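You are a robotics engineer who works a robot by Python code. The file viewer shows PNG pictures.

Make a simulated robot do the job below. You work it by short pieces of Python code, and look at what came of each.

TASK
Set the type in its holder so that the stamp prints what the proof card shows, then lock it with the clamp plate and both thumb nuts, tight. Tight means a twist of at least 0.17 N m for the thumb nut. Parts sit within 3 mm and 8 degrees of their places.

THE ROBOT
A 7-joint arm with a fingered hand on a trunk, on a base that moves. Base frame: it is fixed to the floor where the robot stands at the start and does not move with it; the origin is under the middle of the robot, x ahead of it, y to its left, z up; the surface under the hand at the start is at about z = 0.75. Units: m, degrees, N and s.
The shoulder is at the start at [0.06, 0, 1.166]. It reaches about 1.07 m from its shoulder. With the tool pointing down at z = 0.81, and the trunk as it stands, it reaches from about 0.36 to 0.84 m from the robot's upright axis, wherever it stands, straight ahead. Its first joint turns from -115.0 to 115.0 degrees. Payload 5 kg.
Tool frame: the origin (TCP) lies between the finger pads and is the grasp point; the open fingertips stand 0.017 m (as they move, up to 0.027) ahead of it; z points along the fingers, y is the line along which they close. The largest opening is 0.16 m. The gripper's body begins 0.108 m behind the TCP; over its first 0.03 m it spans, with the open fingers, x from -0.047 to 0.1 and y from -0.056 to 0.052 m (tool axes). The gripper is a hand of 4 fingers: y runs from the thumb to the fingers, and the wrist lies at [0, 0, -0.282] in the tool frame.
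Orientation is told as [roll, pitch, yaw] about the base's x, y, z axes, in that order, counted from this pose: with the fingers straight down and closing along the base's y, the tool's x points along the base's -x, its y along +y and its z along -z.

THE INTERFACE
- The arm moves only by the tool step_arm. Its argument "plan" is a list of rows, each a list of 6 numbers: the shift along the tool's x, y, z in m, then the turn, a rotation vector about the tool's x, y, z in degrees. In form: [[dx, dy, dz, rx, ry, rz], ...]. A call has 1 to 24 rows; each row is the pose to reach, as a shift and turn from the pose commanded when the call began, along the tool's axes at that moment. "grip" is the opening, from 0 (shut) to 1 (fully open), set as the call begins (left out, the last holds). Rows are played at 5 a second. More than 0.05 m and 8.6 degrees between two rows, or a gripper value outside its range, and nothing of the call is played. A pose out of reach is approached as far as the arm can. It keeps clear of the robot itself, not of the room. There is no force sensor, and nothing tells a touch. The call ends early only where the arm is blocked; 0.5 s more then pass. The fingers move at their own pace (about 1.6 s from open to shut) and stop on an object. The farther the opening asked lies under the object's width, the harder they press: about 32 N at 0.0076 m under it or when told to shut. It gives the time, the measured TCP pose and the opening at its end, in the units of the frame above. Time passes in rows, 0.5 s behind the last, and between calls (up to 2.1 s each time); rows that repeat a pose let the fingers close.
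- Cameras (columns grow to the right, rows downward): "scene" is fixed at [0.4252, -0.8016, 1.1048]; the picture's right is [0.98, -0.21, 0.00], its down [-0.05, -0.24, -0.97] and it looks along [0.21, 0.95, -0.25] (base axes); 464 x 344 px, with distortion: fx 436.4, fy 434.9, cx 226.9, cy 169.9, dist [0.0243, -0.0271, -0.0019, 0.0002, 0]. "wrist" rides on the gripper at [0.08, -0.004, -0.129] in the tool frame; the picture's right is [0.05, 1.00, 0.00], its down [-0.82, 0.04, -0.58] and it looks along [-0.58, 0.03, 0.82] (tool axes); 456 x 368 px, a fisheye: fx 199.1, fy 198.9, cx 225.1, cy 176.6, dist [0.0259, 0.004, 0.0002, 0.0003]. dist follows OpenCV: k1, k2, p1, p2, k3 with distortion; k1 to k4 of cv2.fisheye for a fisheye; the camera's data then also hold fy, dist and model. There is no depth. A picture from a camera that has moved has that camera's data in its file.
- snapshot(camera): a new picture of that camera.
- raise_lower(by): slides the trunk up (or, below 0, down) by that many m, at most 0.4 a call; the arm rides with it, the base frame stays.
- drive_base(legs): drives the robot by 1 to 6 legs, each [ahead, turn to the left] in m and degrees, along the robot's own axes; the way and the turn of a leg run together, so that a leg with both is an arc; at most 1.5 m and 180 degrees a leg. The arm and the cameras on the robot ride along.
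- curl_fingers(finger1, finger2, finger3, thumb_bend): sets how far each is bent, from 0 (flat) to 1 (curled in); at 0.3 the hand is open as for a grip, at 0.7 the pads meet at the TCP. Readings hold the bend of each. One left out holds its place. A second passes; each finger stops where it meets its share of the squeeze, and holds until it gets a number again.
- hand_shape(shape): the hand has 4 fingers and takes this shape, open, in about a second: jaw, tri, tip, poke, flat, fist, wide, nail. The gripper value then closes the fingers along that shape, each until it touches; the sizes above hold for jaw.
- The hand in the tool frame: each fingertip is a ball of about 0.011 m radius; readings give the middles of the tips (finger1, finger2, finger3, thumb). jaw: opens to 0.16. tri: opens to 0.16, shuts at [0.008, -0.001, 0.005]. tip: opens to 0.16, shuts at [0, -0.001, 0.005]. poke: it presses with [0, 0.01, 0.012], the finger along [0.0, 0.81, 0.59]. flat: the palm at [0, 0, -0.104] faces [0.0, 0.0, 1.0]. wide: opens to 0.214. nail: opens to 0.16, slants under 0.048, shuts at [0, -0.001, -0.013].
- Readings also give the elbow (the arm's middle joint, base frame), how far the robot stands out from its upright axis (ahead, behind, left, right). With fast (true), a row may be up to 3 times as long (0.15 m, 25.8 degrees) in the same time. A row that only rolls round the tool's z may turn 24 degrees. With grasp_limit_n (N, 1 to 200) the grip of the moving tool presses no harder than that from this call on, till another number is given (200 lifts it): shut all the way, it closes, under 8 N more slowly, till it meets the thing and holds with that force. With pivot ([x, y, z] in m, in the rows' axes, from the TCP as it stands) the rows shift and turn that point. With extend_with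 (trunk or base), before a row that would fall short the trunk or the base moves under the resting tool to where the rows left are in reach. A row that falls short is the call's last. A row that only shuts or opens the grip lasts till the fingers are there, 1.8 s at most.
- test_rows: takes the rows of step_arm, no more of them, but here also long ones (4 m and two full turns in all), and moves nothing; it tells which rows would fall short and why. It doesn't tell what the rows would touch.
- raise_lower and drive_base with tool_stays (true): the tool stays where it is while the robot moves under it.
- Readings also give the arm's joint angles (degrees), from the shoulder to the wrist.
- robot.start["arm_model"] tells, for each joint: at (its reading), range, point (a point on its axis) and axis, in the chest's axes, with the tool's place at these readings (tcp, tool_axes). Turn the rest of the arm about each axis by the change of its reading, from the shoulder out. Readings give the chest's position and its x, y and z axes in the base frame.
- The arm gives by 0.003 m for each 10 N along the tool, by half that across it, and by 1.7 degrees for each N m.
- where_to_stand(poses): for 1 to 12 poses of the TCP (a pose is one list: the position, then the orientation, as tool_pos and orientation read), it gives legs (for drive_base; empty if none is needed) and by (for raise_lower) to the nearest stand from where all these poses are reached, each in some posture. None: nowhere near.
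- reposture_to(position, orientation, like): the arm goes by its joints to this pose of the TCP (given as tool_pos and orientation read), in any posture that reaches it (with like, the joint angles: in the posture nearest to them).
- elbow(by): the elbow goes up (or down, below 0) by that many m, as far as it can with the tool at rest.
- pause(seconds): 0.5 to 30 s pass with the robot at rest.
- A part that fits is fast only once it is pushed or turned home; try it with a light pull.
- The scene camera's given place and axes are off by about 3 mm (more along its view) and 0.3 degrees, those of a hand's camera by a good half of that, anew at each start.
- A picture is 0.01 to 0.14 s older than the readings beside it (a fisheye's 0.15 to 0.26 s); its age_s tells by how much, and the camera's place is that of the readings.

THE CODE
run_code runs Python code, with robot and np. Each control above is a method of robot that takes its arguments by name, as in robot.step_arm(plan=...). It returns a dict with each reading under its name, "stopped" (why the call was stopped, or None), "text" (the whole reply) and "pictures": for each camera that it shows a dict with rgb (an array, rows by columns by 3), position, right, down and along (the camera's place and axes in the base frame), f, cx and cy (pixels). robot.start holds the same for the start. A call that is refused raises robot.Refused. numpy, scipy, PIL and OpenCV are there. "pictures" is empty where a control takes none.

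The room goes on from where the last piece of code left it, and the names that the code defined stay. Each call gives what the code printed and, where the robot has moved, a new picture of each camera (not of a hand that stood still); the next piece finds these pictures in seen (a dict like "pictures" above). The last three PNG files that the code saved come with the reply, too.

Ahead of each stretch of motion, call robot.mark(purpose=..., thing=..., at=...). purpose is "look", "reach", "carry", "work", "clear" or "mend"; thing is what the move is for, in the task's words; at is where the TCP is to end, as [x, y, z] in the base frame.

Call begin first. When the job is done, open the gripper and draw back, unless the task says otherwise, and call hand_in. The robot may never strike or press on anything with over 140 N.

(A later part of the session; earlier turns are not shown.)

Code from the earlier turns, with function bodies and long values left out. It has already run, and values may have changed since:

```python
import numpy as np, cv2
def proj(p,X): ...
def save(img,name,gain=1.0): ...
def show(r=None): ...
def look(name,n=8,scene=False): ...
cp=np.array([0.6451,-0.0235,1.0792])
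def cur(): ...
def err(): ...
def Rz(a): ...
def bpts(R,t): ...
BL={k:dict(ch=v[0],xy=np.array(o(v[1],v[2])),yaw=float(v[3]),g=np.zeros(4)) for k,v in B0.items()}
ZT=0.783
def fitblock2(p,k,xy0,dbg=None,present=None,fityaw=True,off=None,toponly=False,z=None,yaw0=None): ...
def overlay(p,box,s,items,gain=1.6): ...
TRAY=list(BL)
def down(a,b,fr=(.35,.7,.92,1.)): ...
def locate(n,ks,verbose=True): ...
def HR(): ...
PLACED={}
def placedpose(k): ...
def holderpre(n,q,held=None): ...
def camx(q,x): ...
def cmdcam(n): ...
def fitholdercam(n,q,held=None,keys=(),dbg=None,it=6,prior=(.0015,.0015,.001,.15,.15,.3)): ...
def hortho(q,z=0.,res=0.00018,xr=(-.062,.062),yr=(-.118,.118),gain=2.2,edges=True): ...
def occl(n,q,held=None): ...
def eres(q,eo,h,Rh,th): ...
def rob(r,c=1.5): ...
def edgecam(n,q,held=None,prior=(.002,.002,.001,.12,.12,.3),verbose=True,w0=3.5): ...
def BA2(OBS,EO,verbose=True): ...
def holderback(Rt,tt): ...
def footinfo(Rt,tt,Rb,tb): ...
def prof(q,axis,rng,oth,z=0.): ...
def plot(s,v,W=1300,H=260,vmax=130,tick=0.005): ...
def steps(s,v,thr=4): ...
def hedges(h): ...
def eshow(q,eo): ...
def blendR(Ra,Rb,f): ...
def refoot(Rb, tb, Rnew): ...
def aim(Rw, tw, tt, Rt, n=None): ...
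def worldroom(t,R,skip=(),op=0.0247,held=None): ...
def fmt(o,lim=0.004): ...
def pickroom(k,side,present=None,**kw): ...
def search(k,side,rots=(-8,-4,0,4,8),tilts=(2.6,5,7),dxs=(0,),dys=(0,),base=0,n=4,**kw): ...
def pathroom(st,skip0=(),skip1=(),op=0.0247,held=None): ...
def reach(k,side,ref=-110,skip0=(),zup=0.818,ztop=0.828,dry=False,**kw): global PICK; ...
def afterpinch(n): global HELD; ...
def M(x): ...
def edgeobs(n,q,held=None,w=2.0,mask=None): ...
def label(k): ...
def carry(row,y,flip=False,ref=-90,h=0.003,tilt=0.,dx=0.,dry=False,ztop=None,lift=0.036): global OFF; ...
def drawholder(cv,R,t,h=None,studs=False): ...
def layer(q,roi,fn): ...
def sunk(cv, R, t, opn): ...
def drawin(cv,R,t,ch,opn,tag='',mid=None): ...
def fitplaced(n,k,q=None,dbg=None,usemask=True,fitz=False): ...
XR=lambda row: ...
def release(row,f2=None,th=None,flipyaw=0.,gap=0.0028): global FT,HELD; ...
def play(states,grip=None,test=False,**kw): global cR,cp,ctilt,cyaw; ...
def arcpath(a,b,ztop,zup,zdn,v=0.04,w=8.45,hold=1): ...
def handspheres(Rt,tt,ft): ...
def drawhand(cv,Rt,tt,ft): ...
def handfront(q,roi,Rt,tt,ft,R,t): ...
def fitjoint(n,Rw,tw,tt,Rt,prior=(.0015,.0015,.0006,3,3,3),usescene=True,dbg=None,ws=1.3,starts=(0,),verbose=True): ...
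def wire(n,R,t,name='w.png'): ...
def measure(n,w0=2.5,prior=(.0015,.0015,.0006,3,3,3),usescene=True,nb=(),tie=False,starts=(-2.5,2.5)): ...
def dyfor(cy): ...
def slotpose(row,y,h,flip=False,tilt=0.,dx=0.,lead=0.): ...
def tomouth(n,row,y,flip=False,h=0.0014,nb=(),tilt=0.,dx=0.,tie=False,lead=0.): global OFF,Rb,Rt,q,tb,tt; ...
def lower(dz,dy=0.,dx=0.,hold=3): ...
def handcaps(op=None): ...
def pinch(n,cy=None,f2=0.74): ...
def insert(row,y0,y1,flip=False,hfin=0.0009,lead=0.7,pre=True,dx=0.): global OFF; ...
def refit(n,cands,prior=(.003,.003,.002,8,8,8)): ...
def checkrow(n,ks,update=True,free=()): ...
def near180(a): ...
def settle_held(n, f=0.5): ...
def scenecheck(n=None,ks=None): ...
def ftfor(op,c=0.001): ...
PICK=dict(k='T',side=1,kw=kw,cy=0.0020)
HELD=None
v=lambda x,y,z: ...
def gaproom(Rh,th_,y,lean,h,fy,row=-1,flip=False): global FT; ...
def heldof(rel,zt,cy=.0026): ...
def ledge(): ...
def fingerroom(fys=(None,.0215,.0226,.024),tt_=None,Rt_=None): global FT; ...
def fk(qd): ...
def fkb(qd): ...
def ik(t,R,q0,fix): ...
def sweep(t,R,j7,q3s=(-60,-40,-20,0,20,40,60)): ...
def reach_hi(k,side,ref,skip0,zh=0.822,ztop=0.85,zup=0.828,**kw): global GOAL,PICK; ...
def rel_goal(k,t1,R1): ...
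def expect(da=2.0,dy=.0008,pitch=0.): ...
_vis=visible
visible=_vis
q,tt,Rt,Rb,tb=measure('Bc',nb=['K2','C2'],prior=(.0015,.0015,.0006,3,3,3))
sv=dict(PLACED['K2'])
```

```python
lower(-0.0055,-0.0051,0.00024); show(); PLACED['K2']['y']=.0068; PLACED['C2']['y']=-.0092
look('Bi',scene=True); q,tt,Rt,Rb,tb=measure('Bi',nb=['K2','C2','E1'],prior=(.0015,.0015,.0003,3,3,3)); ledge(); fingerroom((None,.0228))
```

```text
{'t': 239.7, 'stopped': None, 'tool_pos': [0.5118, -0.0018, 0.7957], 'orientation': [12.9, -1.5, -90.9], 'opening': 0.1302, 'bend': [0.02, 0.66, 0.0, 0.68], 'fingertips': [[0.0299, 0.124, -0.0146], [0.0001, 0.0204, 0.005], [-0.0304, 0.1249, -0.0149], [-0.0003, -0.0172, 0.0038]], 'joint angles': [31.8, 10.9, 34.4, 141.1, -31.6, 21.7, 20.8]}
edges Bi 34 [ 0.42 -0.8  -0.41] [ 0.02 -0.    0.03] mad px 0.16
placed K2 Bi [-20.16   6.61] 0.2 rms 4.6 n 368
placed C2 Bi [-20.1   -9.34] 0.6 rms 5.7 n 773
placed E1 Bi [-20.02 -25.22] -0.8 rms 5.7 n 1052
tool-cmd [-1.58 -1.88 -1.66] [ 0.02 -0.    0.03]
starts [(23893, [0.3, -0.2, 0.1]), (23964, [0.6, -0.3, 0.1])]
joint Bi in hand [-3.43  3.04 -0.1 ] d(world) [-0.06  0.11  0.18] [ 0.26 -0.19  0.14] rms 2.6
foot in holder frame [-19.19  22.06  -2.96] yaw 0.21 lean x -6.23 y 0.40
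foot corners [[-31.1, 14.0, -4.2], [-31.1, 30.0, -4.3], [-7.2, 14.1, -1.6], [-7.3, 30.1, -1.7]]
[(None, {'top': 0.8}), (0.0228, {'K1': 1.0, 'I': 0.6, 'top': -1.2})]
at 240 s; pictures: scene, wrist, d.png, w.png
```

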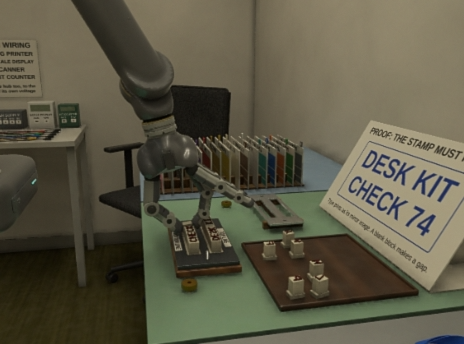

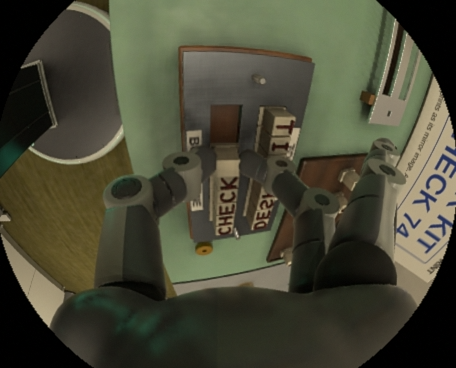

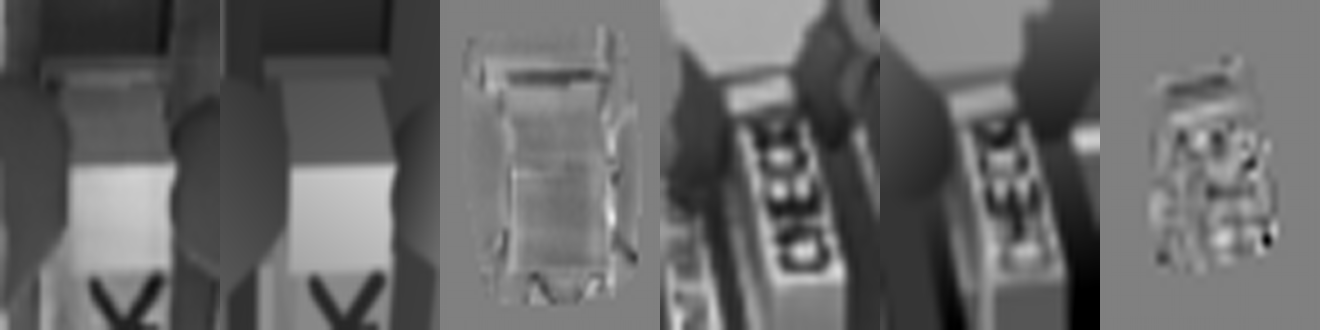

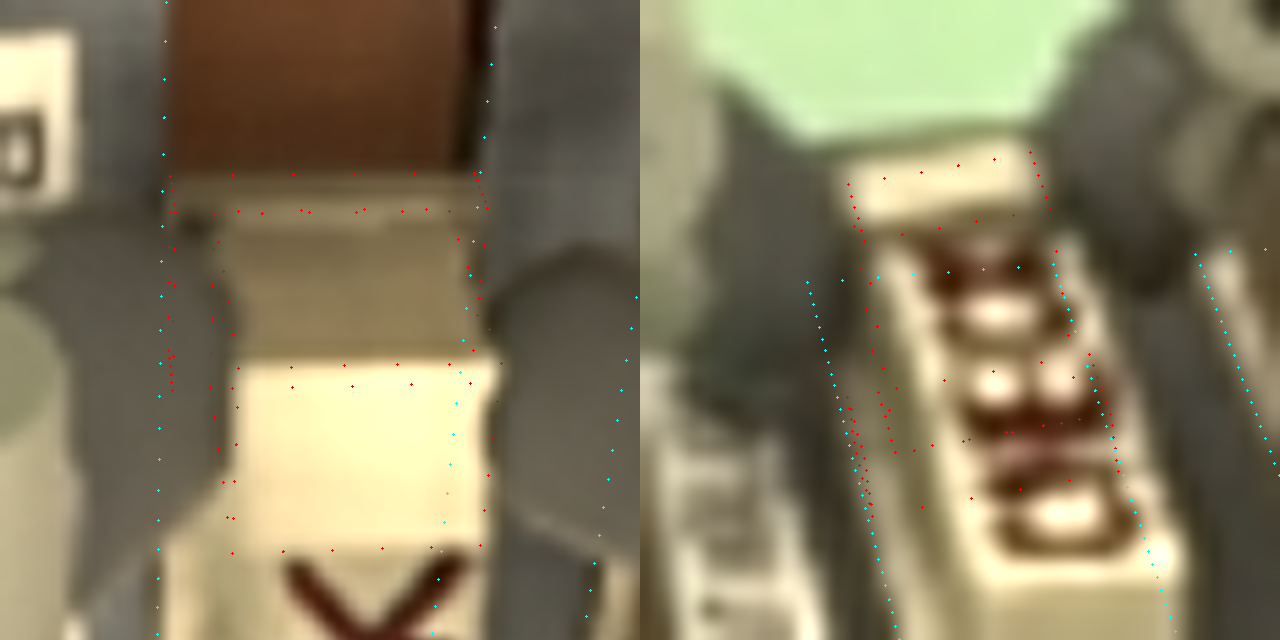

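```python
PLACED['_1']=dict(x=-.0197,y=.0227,yaw=0.); PLACED['K2'].update(y=.0067); PLACED['C2'].update(y=-.0093)
release(-1,f2=0.647,th=0.648)
look('Br',scene=True); checkrow('Br',['_1','K2','I'],update=False,free=('_1',)); scenecheck()
for r in(10,15,18,21,24):
    print(r,[(dx,cy,pickroom('7',1,rot=r,tilt=6,dy=dyfor(cy),d=.0032,dx=dx)) for dx in(-.002,-.001,0,.001,.002) for cy in(.0012,)])
```

```text
curl 0.647 0.648 [0.02, 0.64, 0.0, 0.64] [-0.0001, 0.0228, 0.0067] [0.0003, -0.0252, 0.0045]
edges Br 41 [ 0.85 -0.8  -0.38] [ 0.02 -0.01 -0.04] mad px 0.15
placed _1 Br [-20.22  24.34] 0.8 rms 5.8 n 1337
placed K2 Br [-20.     6.51] -0.6 rms 11.9 n 1110
placed I Br [19.87 38.4 ] 180.6 rms 9.5 n 1048
[('Y', [-0.7, -0.3], 13.7), ('F', [-0.0, -0.1], 11.5), ('4', [0.0, 0.0], 8.8), ('P', [-0.1, -0.1], 6.6), ('M', [-0.3, -0.4], 7.5), ('7', [-0.1, -0.3], 5.9)]
10 [(-0.002, 0.0012, {'P': -2.3}), (-0.001, 0.0012, {'P': -1.3}), (0, 0.0012, {'P': -0.3}), (0.001, 0.0012, {'P': 0.7}), (0.002, 0.0012, {'P': 1.7})]
15 [(-0.002, 0.0012, {'P': -0.2}), (-0.001, 0.0012, {'P': 0.8}), (0, 0.0012, {'P': 1.8}), (0.001, 0.0012, {'P': 2.8}), (0.002, 0.0012, {'P': 3.8})]
18 [(-0.002, 0.0012, {'P': 1.1}), (-0.001, 0.0012, {'P': 2.1}), (0, 0.0012, {'P': 3.1}), (0.001, 0.0012, {'P': 4.1}), (0.002, 0.0012, {'P': 5.1})]
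21 [(-0.002, 0.0012, {'P': 2.3}), (-0.001, 0.0012, {'P': 3.3}), (0, 0.0012, {'P': 4.3}), (0.001, 0.0012, {'P': 5.3}), (0.002, 0.0012, {})]
24 [(-0.002, 0.0012, {'P': 3.5}), (-0.001, 0.0012, {'P': 4.5}), (0, 0.0012, {'P': 5.5}), (0.001, 0.0012, {}), (0.002, 0.0012, {})]
at 241 s; pictures: scene, wrist, d.png, w.png
```

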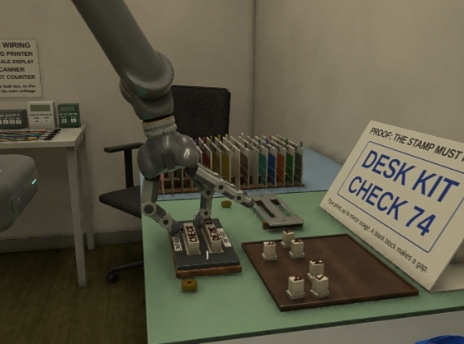

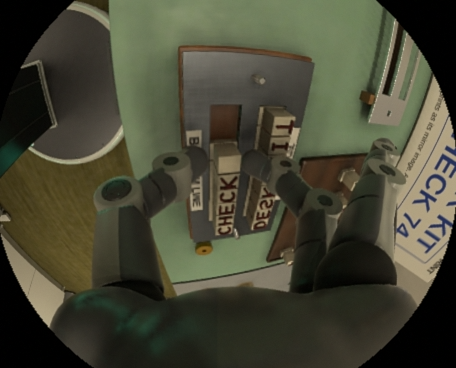

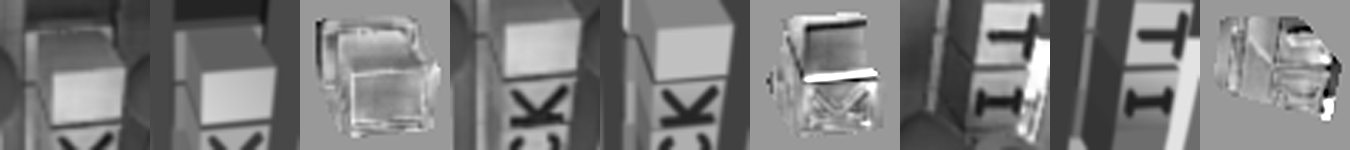

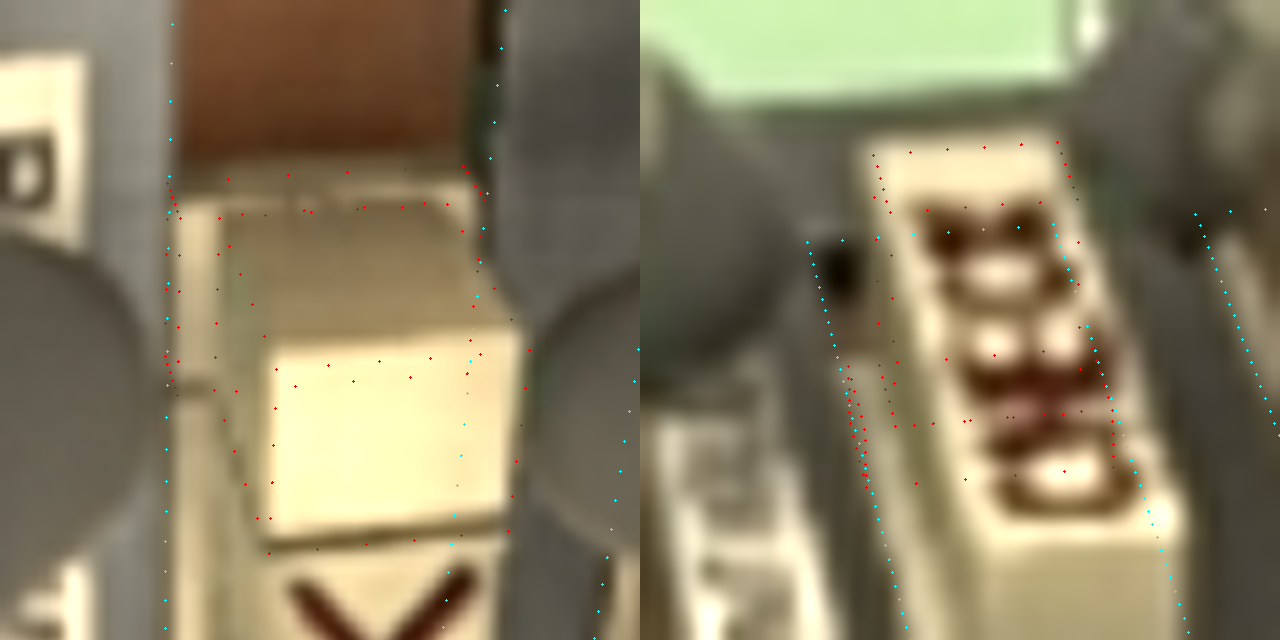

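```python
PLACED['_1'].update(x=-.0201,y=.0241); OFF=np.array([-.0012,-.0014,-.0008])
reach_hi('7',1,-240,('_1',),rot=17,tilt=5.5,dy=dyfor(.0008),d=.0034,dx=0.,ztop=0.846,zh=.818)
look('7h'); ks=visible('7h',TRAY,None) if False else ['7','P','M']
print([ (k,np.round(proj(cmdcam('7h'),np.r_[BL[k]['xy'],ZT]))) for k in TRAY])
```

```text
7 psi -238 27 rows; room {'hK1': (2.2, 0), 'hI': (1.9, 0)} at pick {'P': 2.7}
{'t': 246.5, 'stopped': None, 'tool_pos': [0.6877, -0.2412, 0.8169], 'orientation': [5.3, -0.1, 122.5], 'opening': 0.1376, 'bend': [0.02, 0.64, 0.0, 0.63], 'fingertips': [[0.0299, 0.124, -0.0146], [-0.0001, 0.0228, 0.0067], [-0.0304, 0.1249, -0.0149], [0.0003, -0.0252, 0.0045]], 'joint angles': [24.2, 41.1, 4.8, 82.6, -28.0, 70.6, 111.9]}
read-cmd [-0.  -1.6 -1.1] [ 0.2 -0.1  0.2]
[('Y', array([139., 243.])), ('F', array([186., 239.])), ('4', array([150., 225.])), ('P', array([250., 167.])), ('M', array([181., 176.])), ('7', array([222., 145.]))]
at 247 s; pictures: scene, wrist
```

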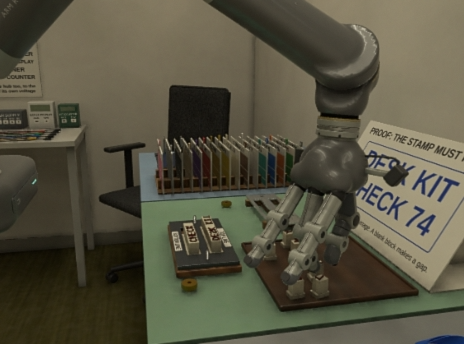

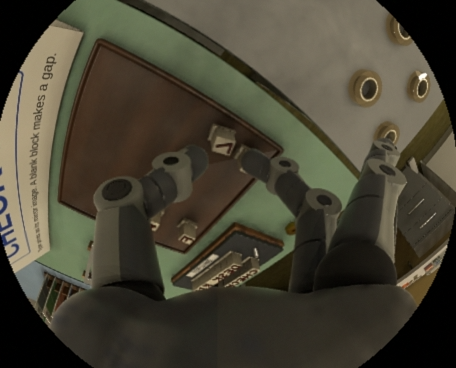

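```python
qq,t1,R1=locate('7h',['7','F']); rel_goal('7',t1,R1)
dbg=[]; x,rms,sd=fitblock2(qq,'7',BL['7']['xy'].copy(),dbg=dbg,present=TRAY); print('7 fit',np.round((x[:2]-BL['7']['xy'])*1e3,2),x[2]-BL['7']['yaw'],rms)
print({k:round(v*1e3,1) for k,v in worldroom(t1+GOAL[:3]-cp,R1).items() if v<.01})
X=np.vstack([bpts(Rz(BL[k]['yaw']),np.r_[BL[k]['xy'],ZT]) for k in('7','P','F')])
save(overlay(qq,np.array([170,110,290,260]),6,[(X,(255,0,0))]),'d.png')
```

```text
7h tool-cmd [-0.01 -1.49 -0.23] [ 0.1  -0.01  0.18] px [0.1 0.3]
7 in tool frame at the goal [-0.72  2.13  1.87]
7 fit [-0.12  0.02] -0.10294856188531298 5.622529161874896
{'P': np.float64(3.5), '7': np.float64(0.9)}
at 247 s; pictures: d.png
```

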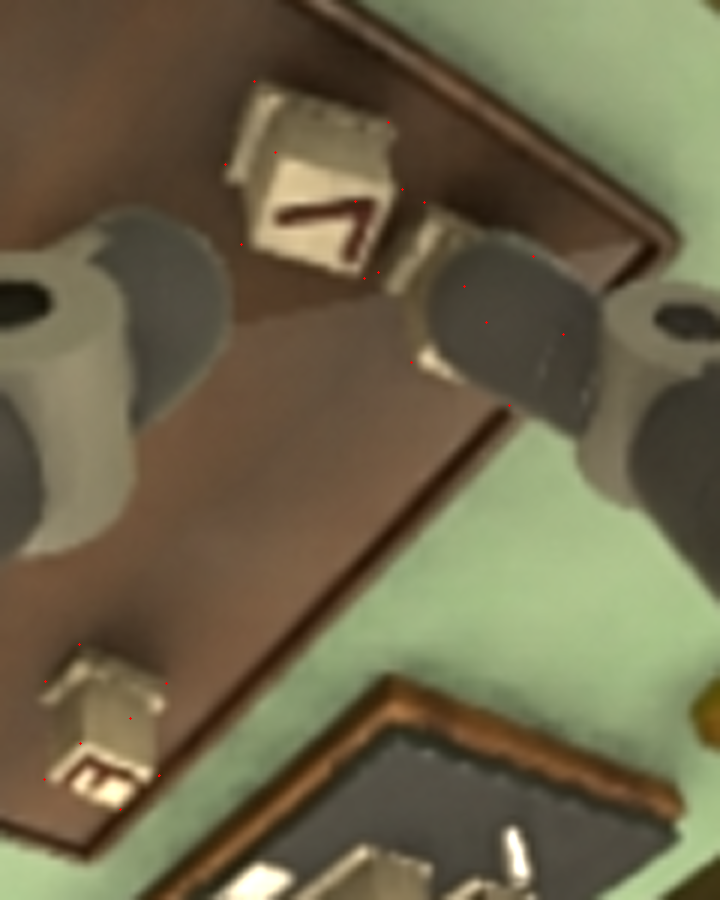

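```python
g=GOAL.copy(); g[:3]+=R1@np.array([-.0004,.0009,0])*[1,1,0]+[0,0,-.0013]
print({k:round(v*1e3,1) for k,v in worldroom(t1+g[:3]-cp,R1).items() if v<.01})
OFF=t1-cp
play(down(cur(),g,(.3,.65,.9,1.,1.))); show(); PICK['cy']=0.0012
look('7a'); qq,t1,R1=locate('7a',['7','F']); rel=R1.T@(np.r_[BL['7']['xy'],ZT]-t1); print('in tool frame',np.round(rel*1e3,2))
X=np.vstack([bpts(Rz(BL[k]['yaw']),np.r_[BL[k]['xy'],ZT]) for k in('7','P','F')])
save(overlay(qq,np.array([170,120,290,280]),6,[(X,(255,0,0))]),'d.png')
```

```text
{'P': np.float64(3.1), '7': np.float64(1.9)}
{'t': 247.6, 'stopped': None, 'tool_pos': [0.6852, -0.2403, 0.7836], 'orientation': [5.4, -0.1, 122.1], 'opening': 0.1376, 'bend': [0.02, 0.64, 0.0, 0.63], 'fingertips': [[0.0299, 0.124, -0.0146], [-0.0001, 0.0228, 0.0067], [-0.0304, 0.1249, -0.0149], [0.0003, -0.0252, 0.0045]], 'joint angles': [24.0, 43.3, 4.3, 83.8, -26.8, 66.4, 114.0]}
7a tool-cmd [-1.53 -1.69  0.55] [0.02 0.05 0.02] px [0.02 0.04]
in tool frame [ 0.33 -0.1   1.13]
at 248 s; pictures: scene, wrist, d.png
```

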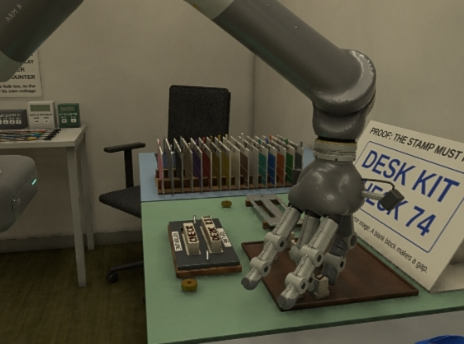

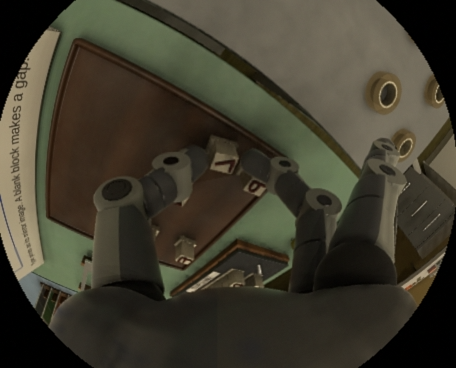

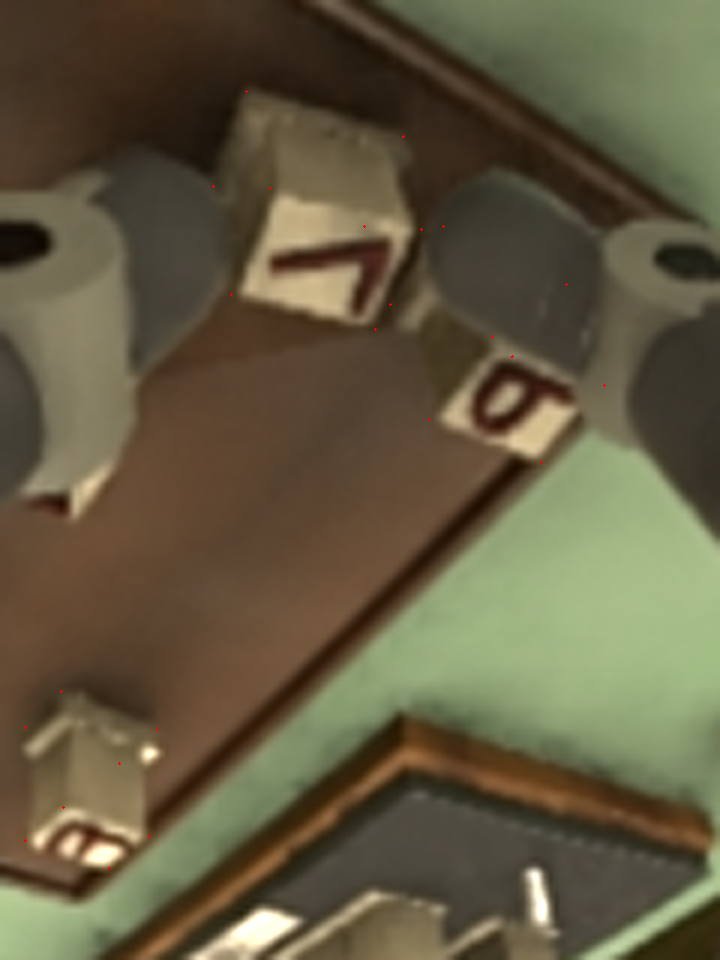

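```python
OFF=t1-cp+[0,0,-.0006]
visible=lambda n,ks,h:[]
pinch('7p'); visible=_vis; settle_held('7p',f=1.); print(np.round(HELD['R'],3))
```

```text
thumb aim 0.675 [0.02, 0.66, 0.0, 0.68] [-0.0002, 0.021, 0.0044] [-0.0001, -0.0183, 0.0041]
[]
stood at [ 0.33 -0.04  0.53]
held 7p t [0.27 1.6  0.52] d [-0.06 -0.36 -0.01] [-0.75  1.61 -6.39] rms 7.0
world lean [0.03 1.24] yaw change 6.51 foot shift [-1.44 -1.43  0.17]
gap 17.3 [0.27 2.77 0.52]
[[-0.182  0.983 -0.018]
 [ 0.98   0.183  0.084]
 [ 0.086 -0.002 -0.996]]
at 249 s; pictures: scene, wrist, d.png
```

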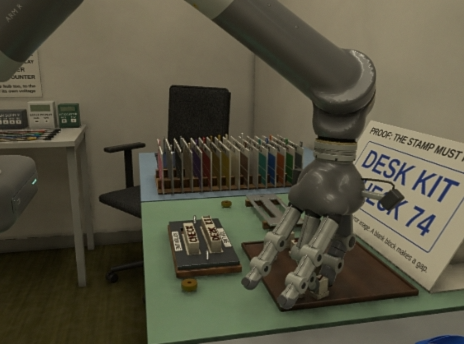

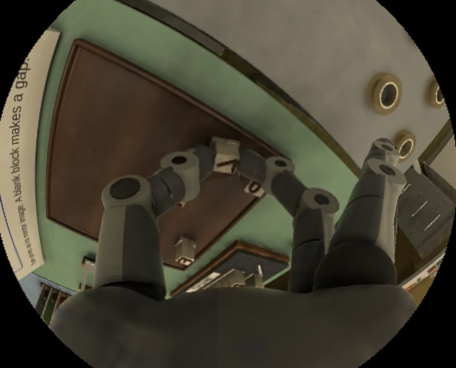

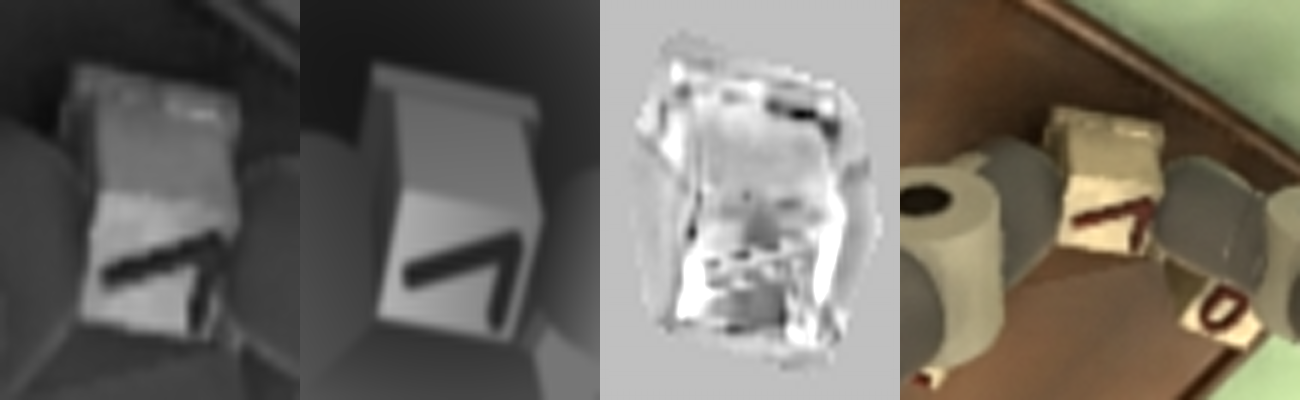

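```python
expect(2.0,.0004,0.)
carry(-1,.0443,ref=-90,h=0.0042,tilt=6.2,ztop=0.846,lift=0.042)
look('7c',scene=True); q,tt,Rt,Rb,tb=measure('7c',nb=['_1','K2'],prior=(.0015,.0015,.0005,3,3,4)); ledge(); fingerroom((None,))
```

```text
[[-0.182  0.983 -0.018]
 [ 0.976  0.183  0.119]
 [ 0.12   0.004 -0.993]]
7 psi -80 [  0.  -13.1] 32 rows; room {'P': (2.6, 0), 'foot-h_1': (4.4, 26), 'h_1': (3.9, 28)}
{'t': 255.7, 'stopped': None, 'tool_pos': [0.5106, 0.0165, 0.8034], 'orientation': [12.7, -2.2, -80.6], 'opening': 0.1303, 'bend': [0.02, 0.66, 0.0, 0.68], 'fingertips': [[0.0299, 0.124, -0.0146], [-0.0002, 0.021, 0.0044], [-0.0304, 0.1249, -0.0149], [0.0, -0.0167, 0.0034]], 'joint angles': [38.7, 10.4, 43.4, 141.0, -29.6, 23.1, 9.5]}
edges 7c 21 [-0.04 -0.12  0.03] [-0.01 -0.   -0.01] mad px 0.11
placed _1 7c [-20.24  24.63] 0.6 rms 3.6 n 258
placed K2 7c [-20.04   6.81] 0.1 rms 5.6 n 608
tool-cmd [-1.35 -1.45 -0.95] [-0.01 -0.   -0.01]
starts [(29999, [-0.1, 0.2, 0.6]), (30173, [0.0, 0.3, 0.8])]
joint 7c in hand [ 0.63  3.46 -0.04] d(world) [0.1  0.41 0.6 ] [-0.09  0.24  0.64] rms 3.3
foot in holder frame [-20.    44.54   4.84] yaw 0.64 lean x -5.95 y 0.04
foot corners [[-31.8, 36.4, 3.6], [-32.0, 52.4, 3.6], [-8.0, 36.7, 6.1], [-8.2, 52.7, 6.1]]
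[(None, {})]
at 256 s; pictures: scene, wrist, d.png, w.png
```

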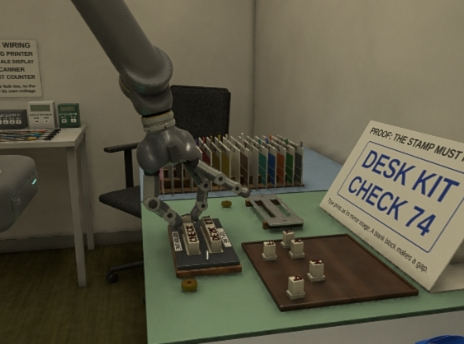

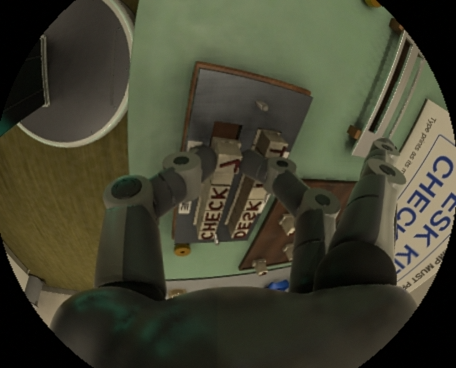

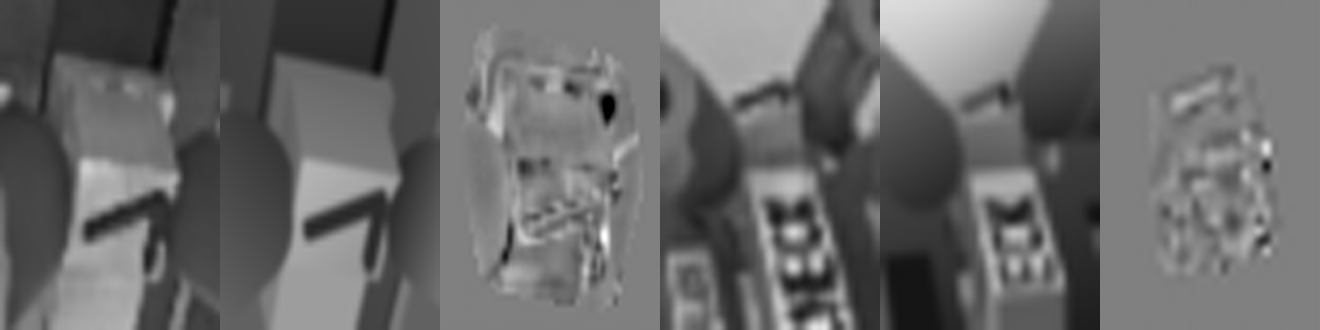

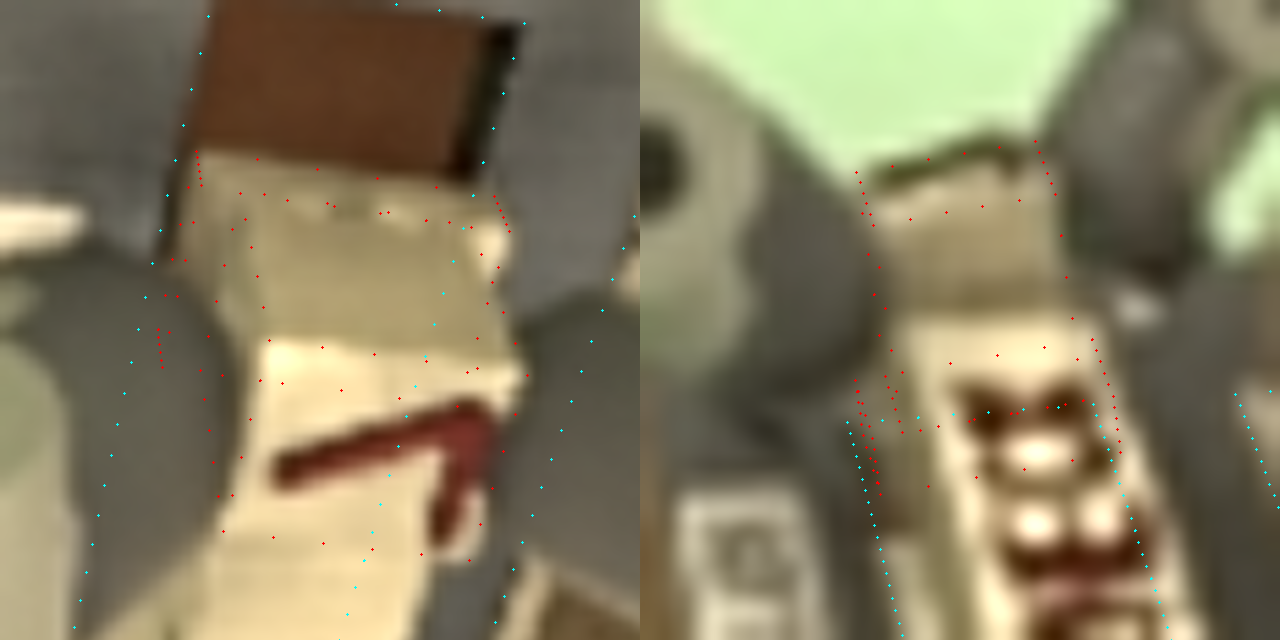

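```python
PLACED['_1'].update(y=.0245)
tomouth('7m',-1,.0432,h=0.0023,tilt=6.0,dx=.0,nb=['_1'],lead=0.5); ledge()
sv=dict(PLACED['_1']); PLACED['_1']['y']=.0227
fingerroom((None,.0228),tt+HR()@[0,-.0045,-.0055],Rt); PLACED['_1']=sv
```

```text
move [ 0.03 -1.09 -2.53] [-0.59 -0.53 -0.03]
edges 7m 22 [ 0.91 -0.28 -0.14] [ 0.01 -0.01  0.02] mad px 0.14
placed _1 7m [-20.42  24.79] -0.5 rms 3.0 n 273
tool-cmd [-0.39 -1.68 -1.12] [ 0.01 -0.01  0.02]
starts [(25863, [0.0, 0.3, -0.1]), (25950, [0.1, 0.7, -0.2])]
joint 7m in hand [ 1.09  3.41 -0.79] d(world) [-0.29  0.45  0.7 ] [ 0.   0.3 -0.1] rms 2.9
foot in holder frame [-19.4   43.44   2.81] yaw -0.02 lean x -5.70 y 0.48
foot corners [[-31.3, 35.4, 1.7], [-31.3, 51.4, 1.5], [-7.5, 35.4, 4.1], [-7.4, 51.4, 3.9]]
[(None, {'I': 2.2, '_1': -0.0, 'top': 1.0}), (0.0228, {'I': 0.2, 'T': 2.1, 'top': -1.5})]
at 257 s; pictures: scene, wrist, d.png, w.png
```

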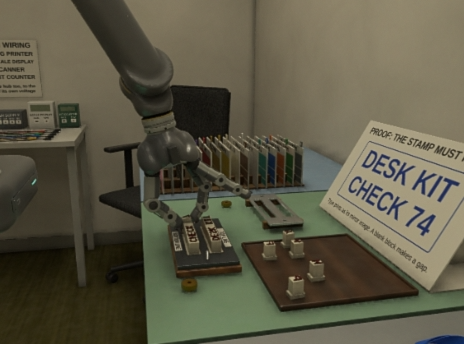

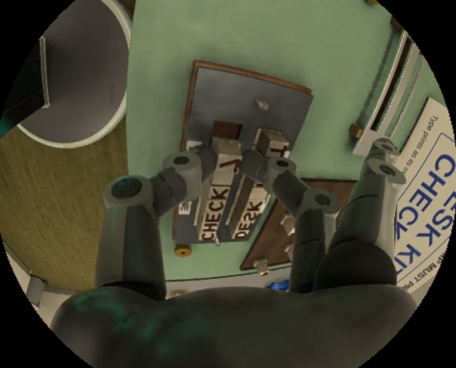

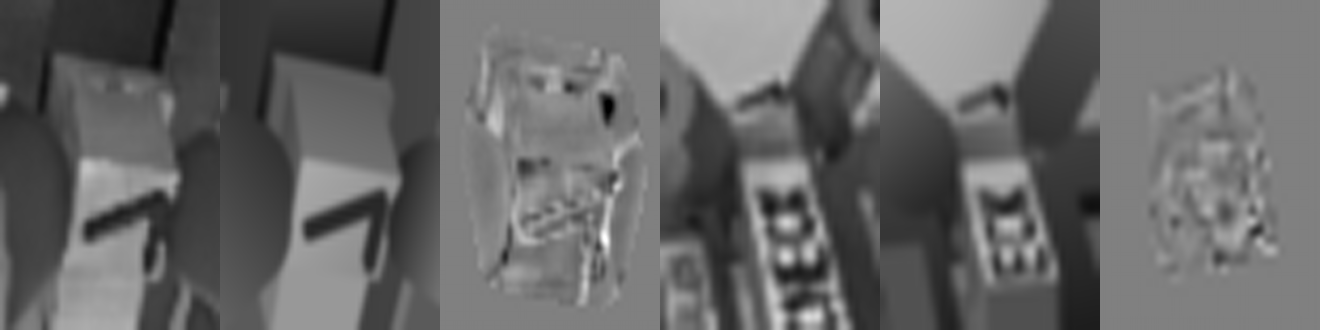

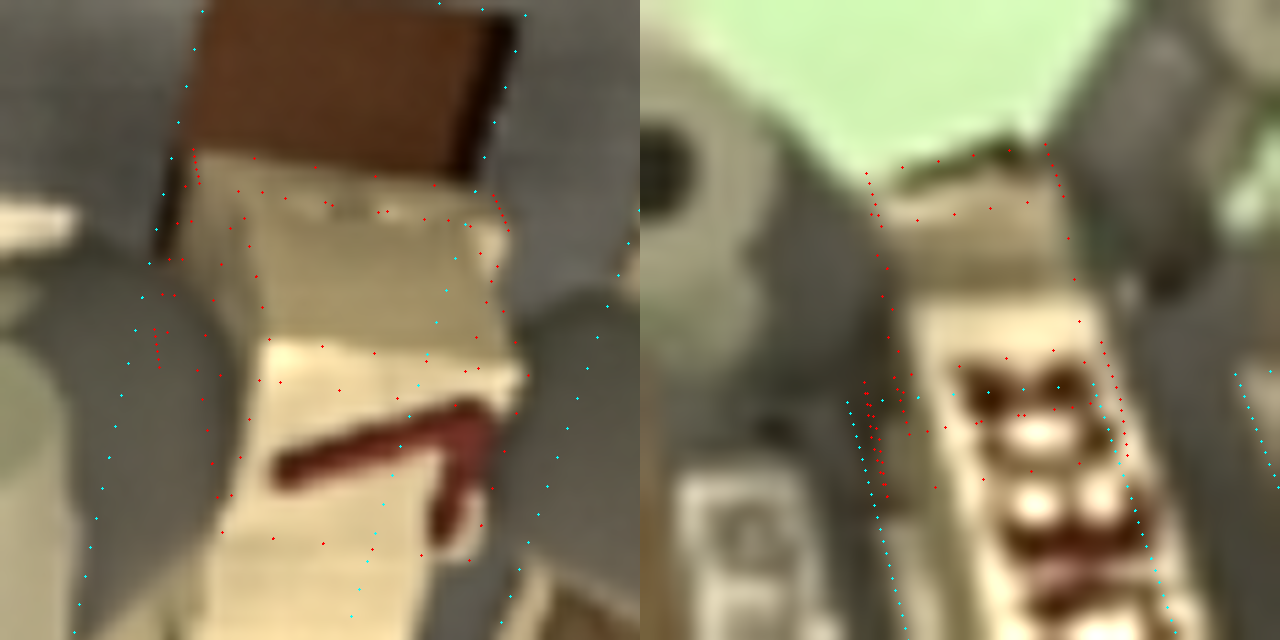

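```python
lower(-0.0054,-0.0050,-0.00055); show(); PLACED['_1']['y']=.0227
look('7i',scene=True); q,tt,Rt,Rb,tb=measure('7i',nb=['_1','K2','C2'],prior=(.0015,.0015,.0003,3,3,3)); ledge(); fingerroom((None,.0228))
```

```text
{'t': 258.7, 'stopped': None, 'tool_pos': [0.5112, 0.0105, 0.7953], 'orientation': [12.7, -2.3, -81.1], 'opening': 0.13, 'bend': [0.02, 0.65, 0.0, 0.68], 'fingertips': [[0.0299, 0.124, -0.0146], [-0.0002, 0.021, 0.0044], [-0.0304, 0.1249, -0.0149], [0.0, -0.0167, 0.0034]], 'joint angles': [37.4, 11.4, 41.2, 141.4, -31.9, 21.6, 12.0]}
edges 7i 25 [ 0.27  0.44 -0.34] [ 0.03  0.   -0.03] mad px 0.15
placed _1 7i [-20.27  23.8 ] 0.0 rms 3.5 n 372
placed K2 7i [-20.07   6.94] -0.4 rms 4.8 n 733
placed C2 7i [-20.01  -8.94] -0.1 rms 6.0 n 942
tool-cmd [-1.13 -0.95 -1.36] [ 0.03  0.   -0.03]
starts [(23172, [-0.2, -0.8, -0.1]), (23172, [-0.2, -0.8, -0.1])]
joint 7i in hand [ 1.14  3.78 -0.89] d(world) [0.32 0.11 0.18] [-0.16 -0.79 -0.13] rms 2.5
foot in holder frame [-19.99  39.19  -2.6 ] yaw -0.19 lean x -6.48 y 0.62
foot corners [[-32.0, 31.2, -3.9], [-31.9, 47.2, -4.0], [-8.1, 31.2, -1.2], [-8.0, 47.2, -1.3]]
[(None, {'_1': 1.3, 'top': 0.8}), (0.0228, {'I': 1.5, 'top': -1.6})]
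at 259 s; pictures: scene, wrist, d.png, w.png
```

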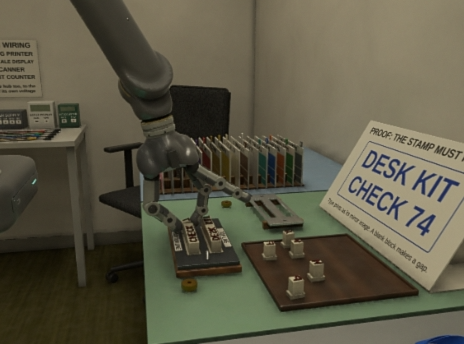

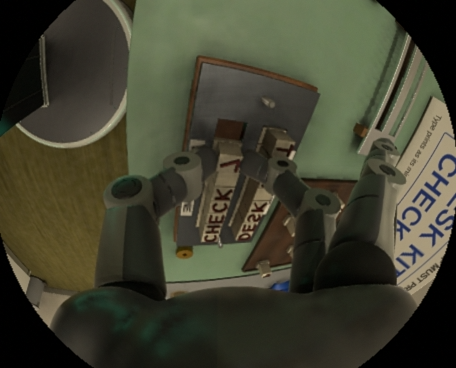

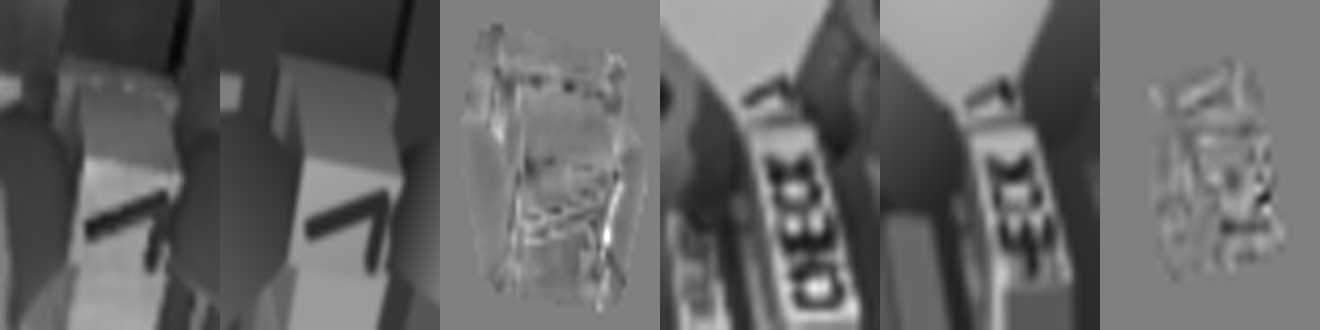

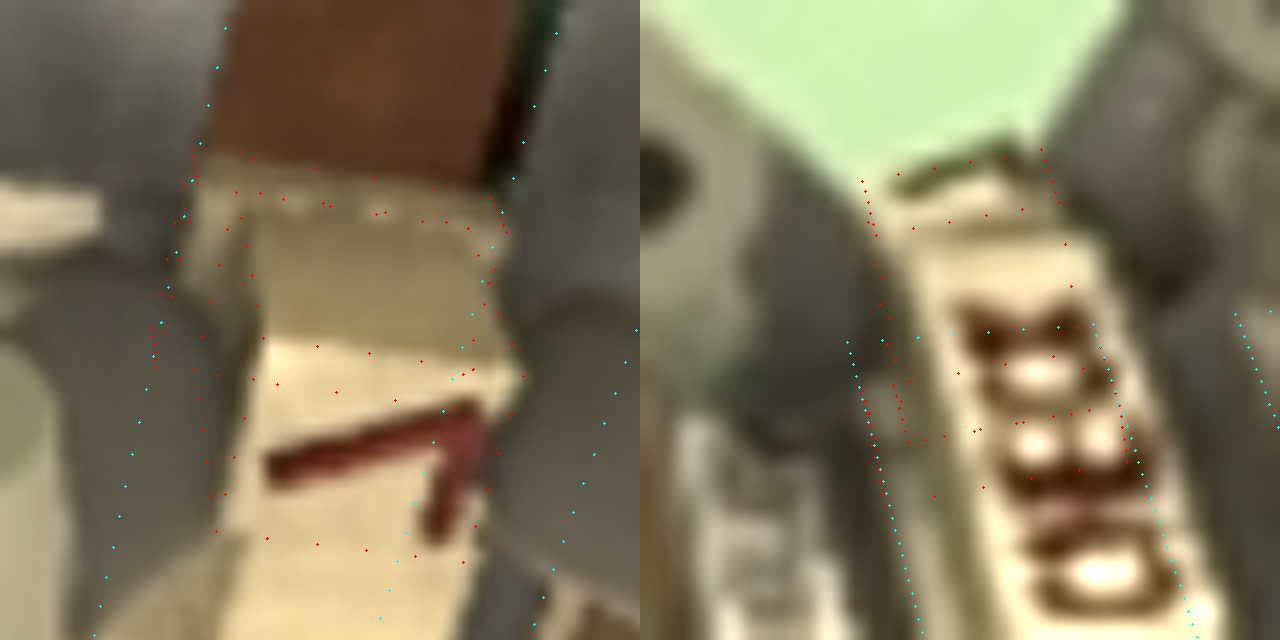

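```python
PLACED['7']=dict(x=-.0199,y=.0391,yaw=0.); PLACED['_1'].update(y=.0231)
release(-1,f2=0.644,th=0.648)
look('7r',scene=True); checkrow('7r',['7','_1','K2','T'],update=False,free=('7',)); scenecheck()
for r in(-4,0,4,8):
    print(r,[(dx,pickroom('4',1,rot=r,tilt=5.5,dy=dyfor(.0008),d=.0032,dx=dx)) for dx in(-.001,0,.001)])
```

```text
curl 0.644 0.648 [0.02, 0.64, 0.0, 0.64] [-0.001, 0.0232, 0.006] [-0.0002, -0.0247, 0.0037]
edges 7r 30 [ 0.13  0.21 -0.34] [ 0.03  0.   -0.01] mad px 0.14
placed 7 7r [-22.24  38.75] -2.4 rms 9.3 n 1397
placed _1 7r [-20.3   22.97] 0.5 rms 14.8 n 1067
placed K2 7r [-20.13   7.05] 0.6 rms 5.9 n 1125
placed T 7r [19.77 55.77] 0.2 rms 6.3 n 1025
[('Y', [-0.8, -0.2], 13.6), ('F', [-0.0, -0.1], 11.6), ('4', [0.0, 0.0], 8.8), ('P', [-0.1, -0.1], 6.5), ('M', [-0.3, -0.5], 6.9)]
-4 [(-0.001, {'F': 3.5}), (0, {'F': 3.5}), (0.001, {'F': 3.5})]
0 [(-0.001, {'F': 3.6}), (0, {'F': 3.6}), (0.001, {'F': 3.7})]
4 [(-0.001, {'F': 3.7}), (0, {'F': 3.8}), (0.001, {'F': 3.9})]
8 [(-0.001, {'F': 3.9}), (0, {'F': 4.1}), (0.001, {'F': 4.2})]
at 260 s; pictures: scene, wrist, d.png, w.png
```

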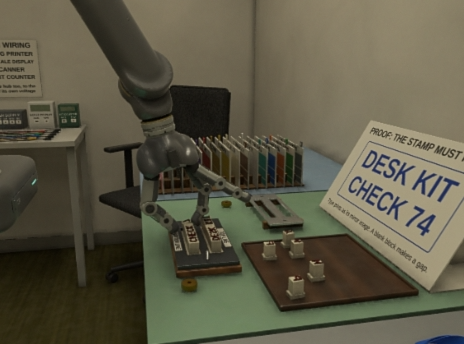

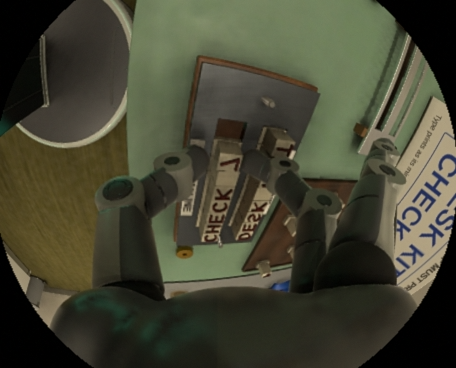

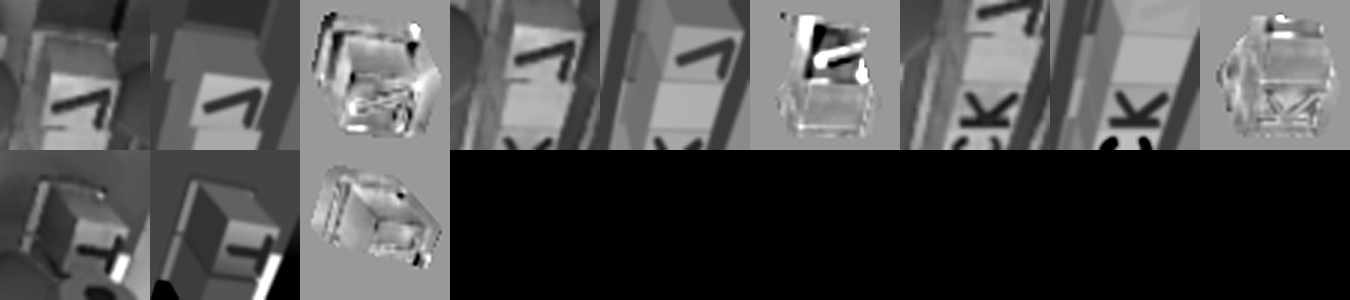

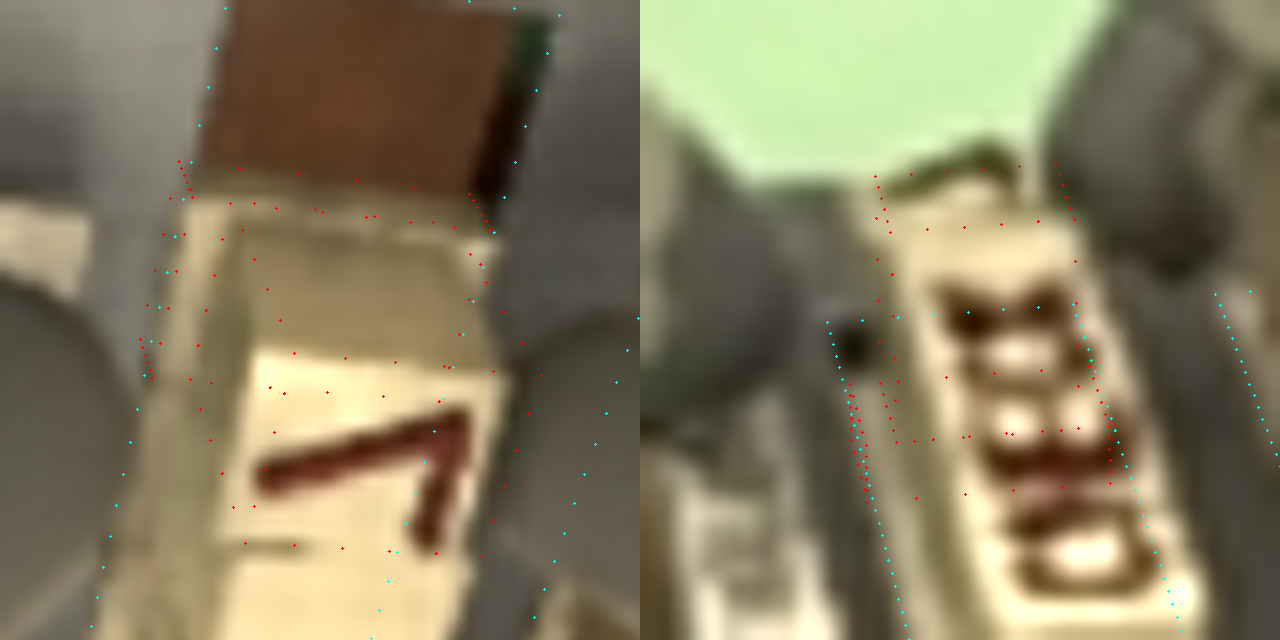

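```python
PLACED['7'].update(y=.0389); PLACED['_1'].update(y=.0229); OFF=np.array([-.0012,-.0015,-.0002])
reach_hi('4',1,-270,('7',),rot=4,tilt=5.5,dy=dyfor(.0008),d=.0034,dx=0.,ztop=0.846,zh=.818)
look('4h',scene=True); print([ (k,np.round(proj(cmdcam('4h'),np.r_[BL[k]['xy'],ZT]))) for k in TRAY])
qq,t1,R1=locate('4h',['4','M','P']); rel_goal('4',t1,R1)
print({k:round(v*1e3,1) for k,v in worldroom(t1+GOAL[:3]-cp,R1).items() if v<.02})
```

```text
4 psi -266 31 rows; room {'hI': (3.1, 0), 'hT': (4.3, 0), 'h_1': (4.6, 0)} at pick {'F': 3.7}
{'t': 266.9, 'stopped': None, 'tool_pos': [0.7031, -0.1069, 0.8164], 'orientation': [5.8, 0.0, 94.2], 'opening': 0.1377, 'bend': [0.02, 0.64, 0.0, 0.64], 'fingertips': [[0.0299, 0.124, -0.0146], [-0.001, 0.0232, 0.006], [-0.0304, 0.1249, -0.0149], [-0.0005, -0.0242, 0.0036]], 'joint angles': [12.6, 39.3, 4.2, 85.8, -24.3, 71.2, 149.3]}
read-cmd [ 0.2 -2.5 -1.6] [-0.   0.3 -0.2]
[('Y', array([216., 185.])), ('F', array([275., 151.])), ('4', array([222., 145.])), ('P', array([309.,   7.])), ('M', array([236.,  44.]))]
4h tool-cmd [-1.28 -1.96 -0.2 ] [-0.04  0.02 -0.14] px [0.08 0.05 0.08]
4 in tool frame at the goal [-0.45  1.11  0.46]
{'F': np.float64(3.6), '4': np.float64(3.4), 'hE2': np.float64(11.6), 'hD': np.float64(10.6)}
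at 267 s; pictures: scene, wrist
```

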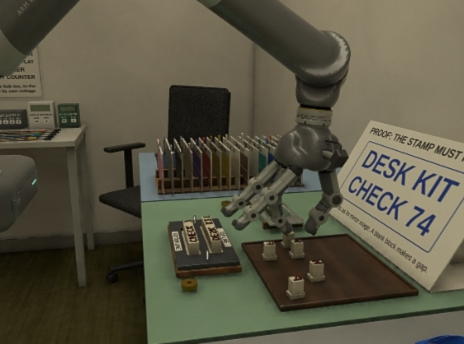

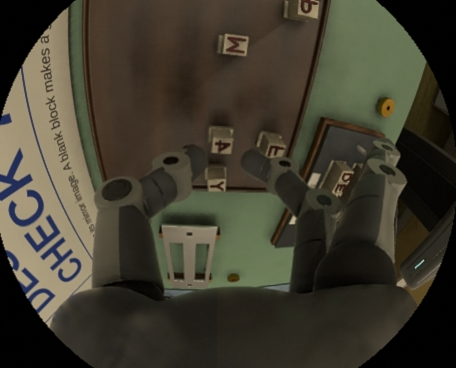

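```python
g=GOAL.copy(); g[2]-=0.0005; g[:2]+=(R1@np.array([-.0005,0,0]))[:2]
play(down(cur(),g,(.3,.65,.9,1.,1.))); show(); PICK['cy']=0.0012
look('4a'); qq,t1,R1=locate('4a',['4','M','P']); rel=R1.T@(np.r_[BL['4']['xy'],ZT]-t1); print('in tool frame',np.round(rel*1e3,2))
if -.0014<rel[2]<.0015:
    OFF=t1-cp; visible=lambda n,ks,h:[]
    pinch('4p'); visible=_vis; settle_held('4p',f=1.); print(np.round(HELD['R'],3))
```

```text
{'t': 267.9, 'stopped': None, 'tool_pos': [0.7024, -0.1052, 0.7846], 'orientation': [5.8, 0.0, 94.2], 'opening': 0.1377, 'bend': [0.02, 0.64, 0.0, 0.64], 'fingertips': [[0.0299, 0.124, -0.0146], [-0.001, 0.0232, 0.006], [-0.0304, 0.1249, -0.0149], [-0.0005, -0.0242, 0.0036]], 'joint angles': [12.2, 41.8, 3.8, 86.9, -22.9, 66.9, 150.9]}
4a tool-cmd [-1.58 -1.79  0.72] [-0.01  0.02 -0.09] px [0.03 0.08 0.12]
in tool frame [0.24 0.78 0.85]
thumb aim 0.675 [0.02, 0.66, 0.0, 0.68] [0.0003, 0.0188, 0.0052] [0.0002, -0.0173, 0.0049]
[]
stood at [0.24 0.79 0.85]
held 4p t [-0.35  1.4   0.8 ] d [-0.59 -0.39 -0.05] [-3.49  0.98 -0.79] rms 5.8
world lean [3.4  1.19] yaw change 0.85 foot shift [-2.32 -0.05  0.16]
gap 14.1 [-0.35  1.93  0.8 ]
[[-0.055  0.998 -0.016]
 [ 0.998  0.055  0.035]
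 [ 0.036 -0.014 -0.999]]
at 269 s; pictures: scene, wrist, d.png
```

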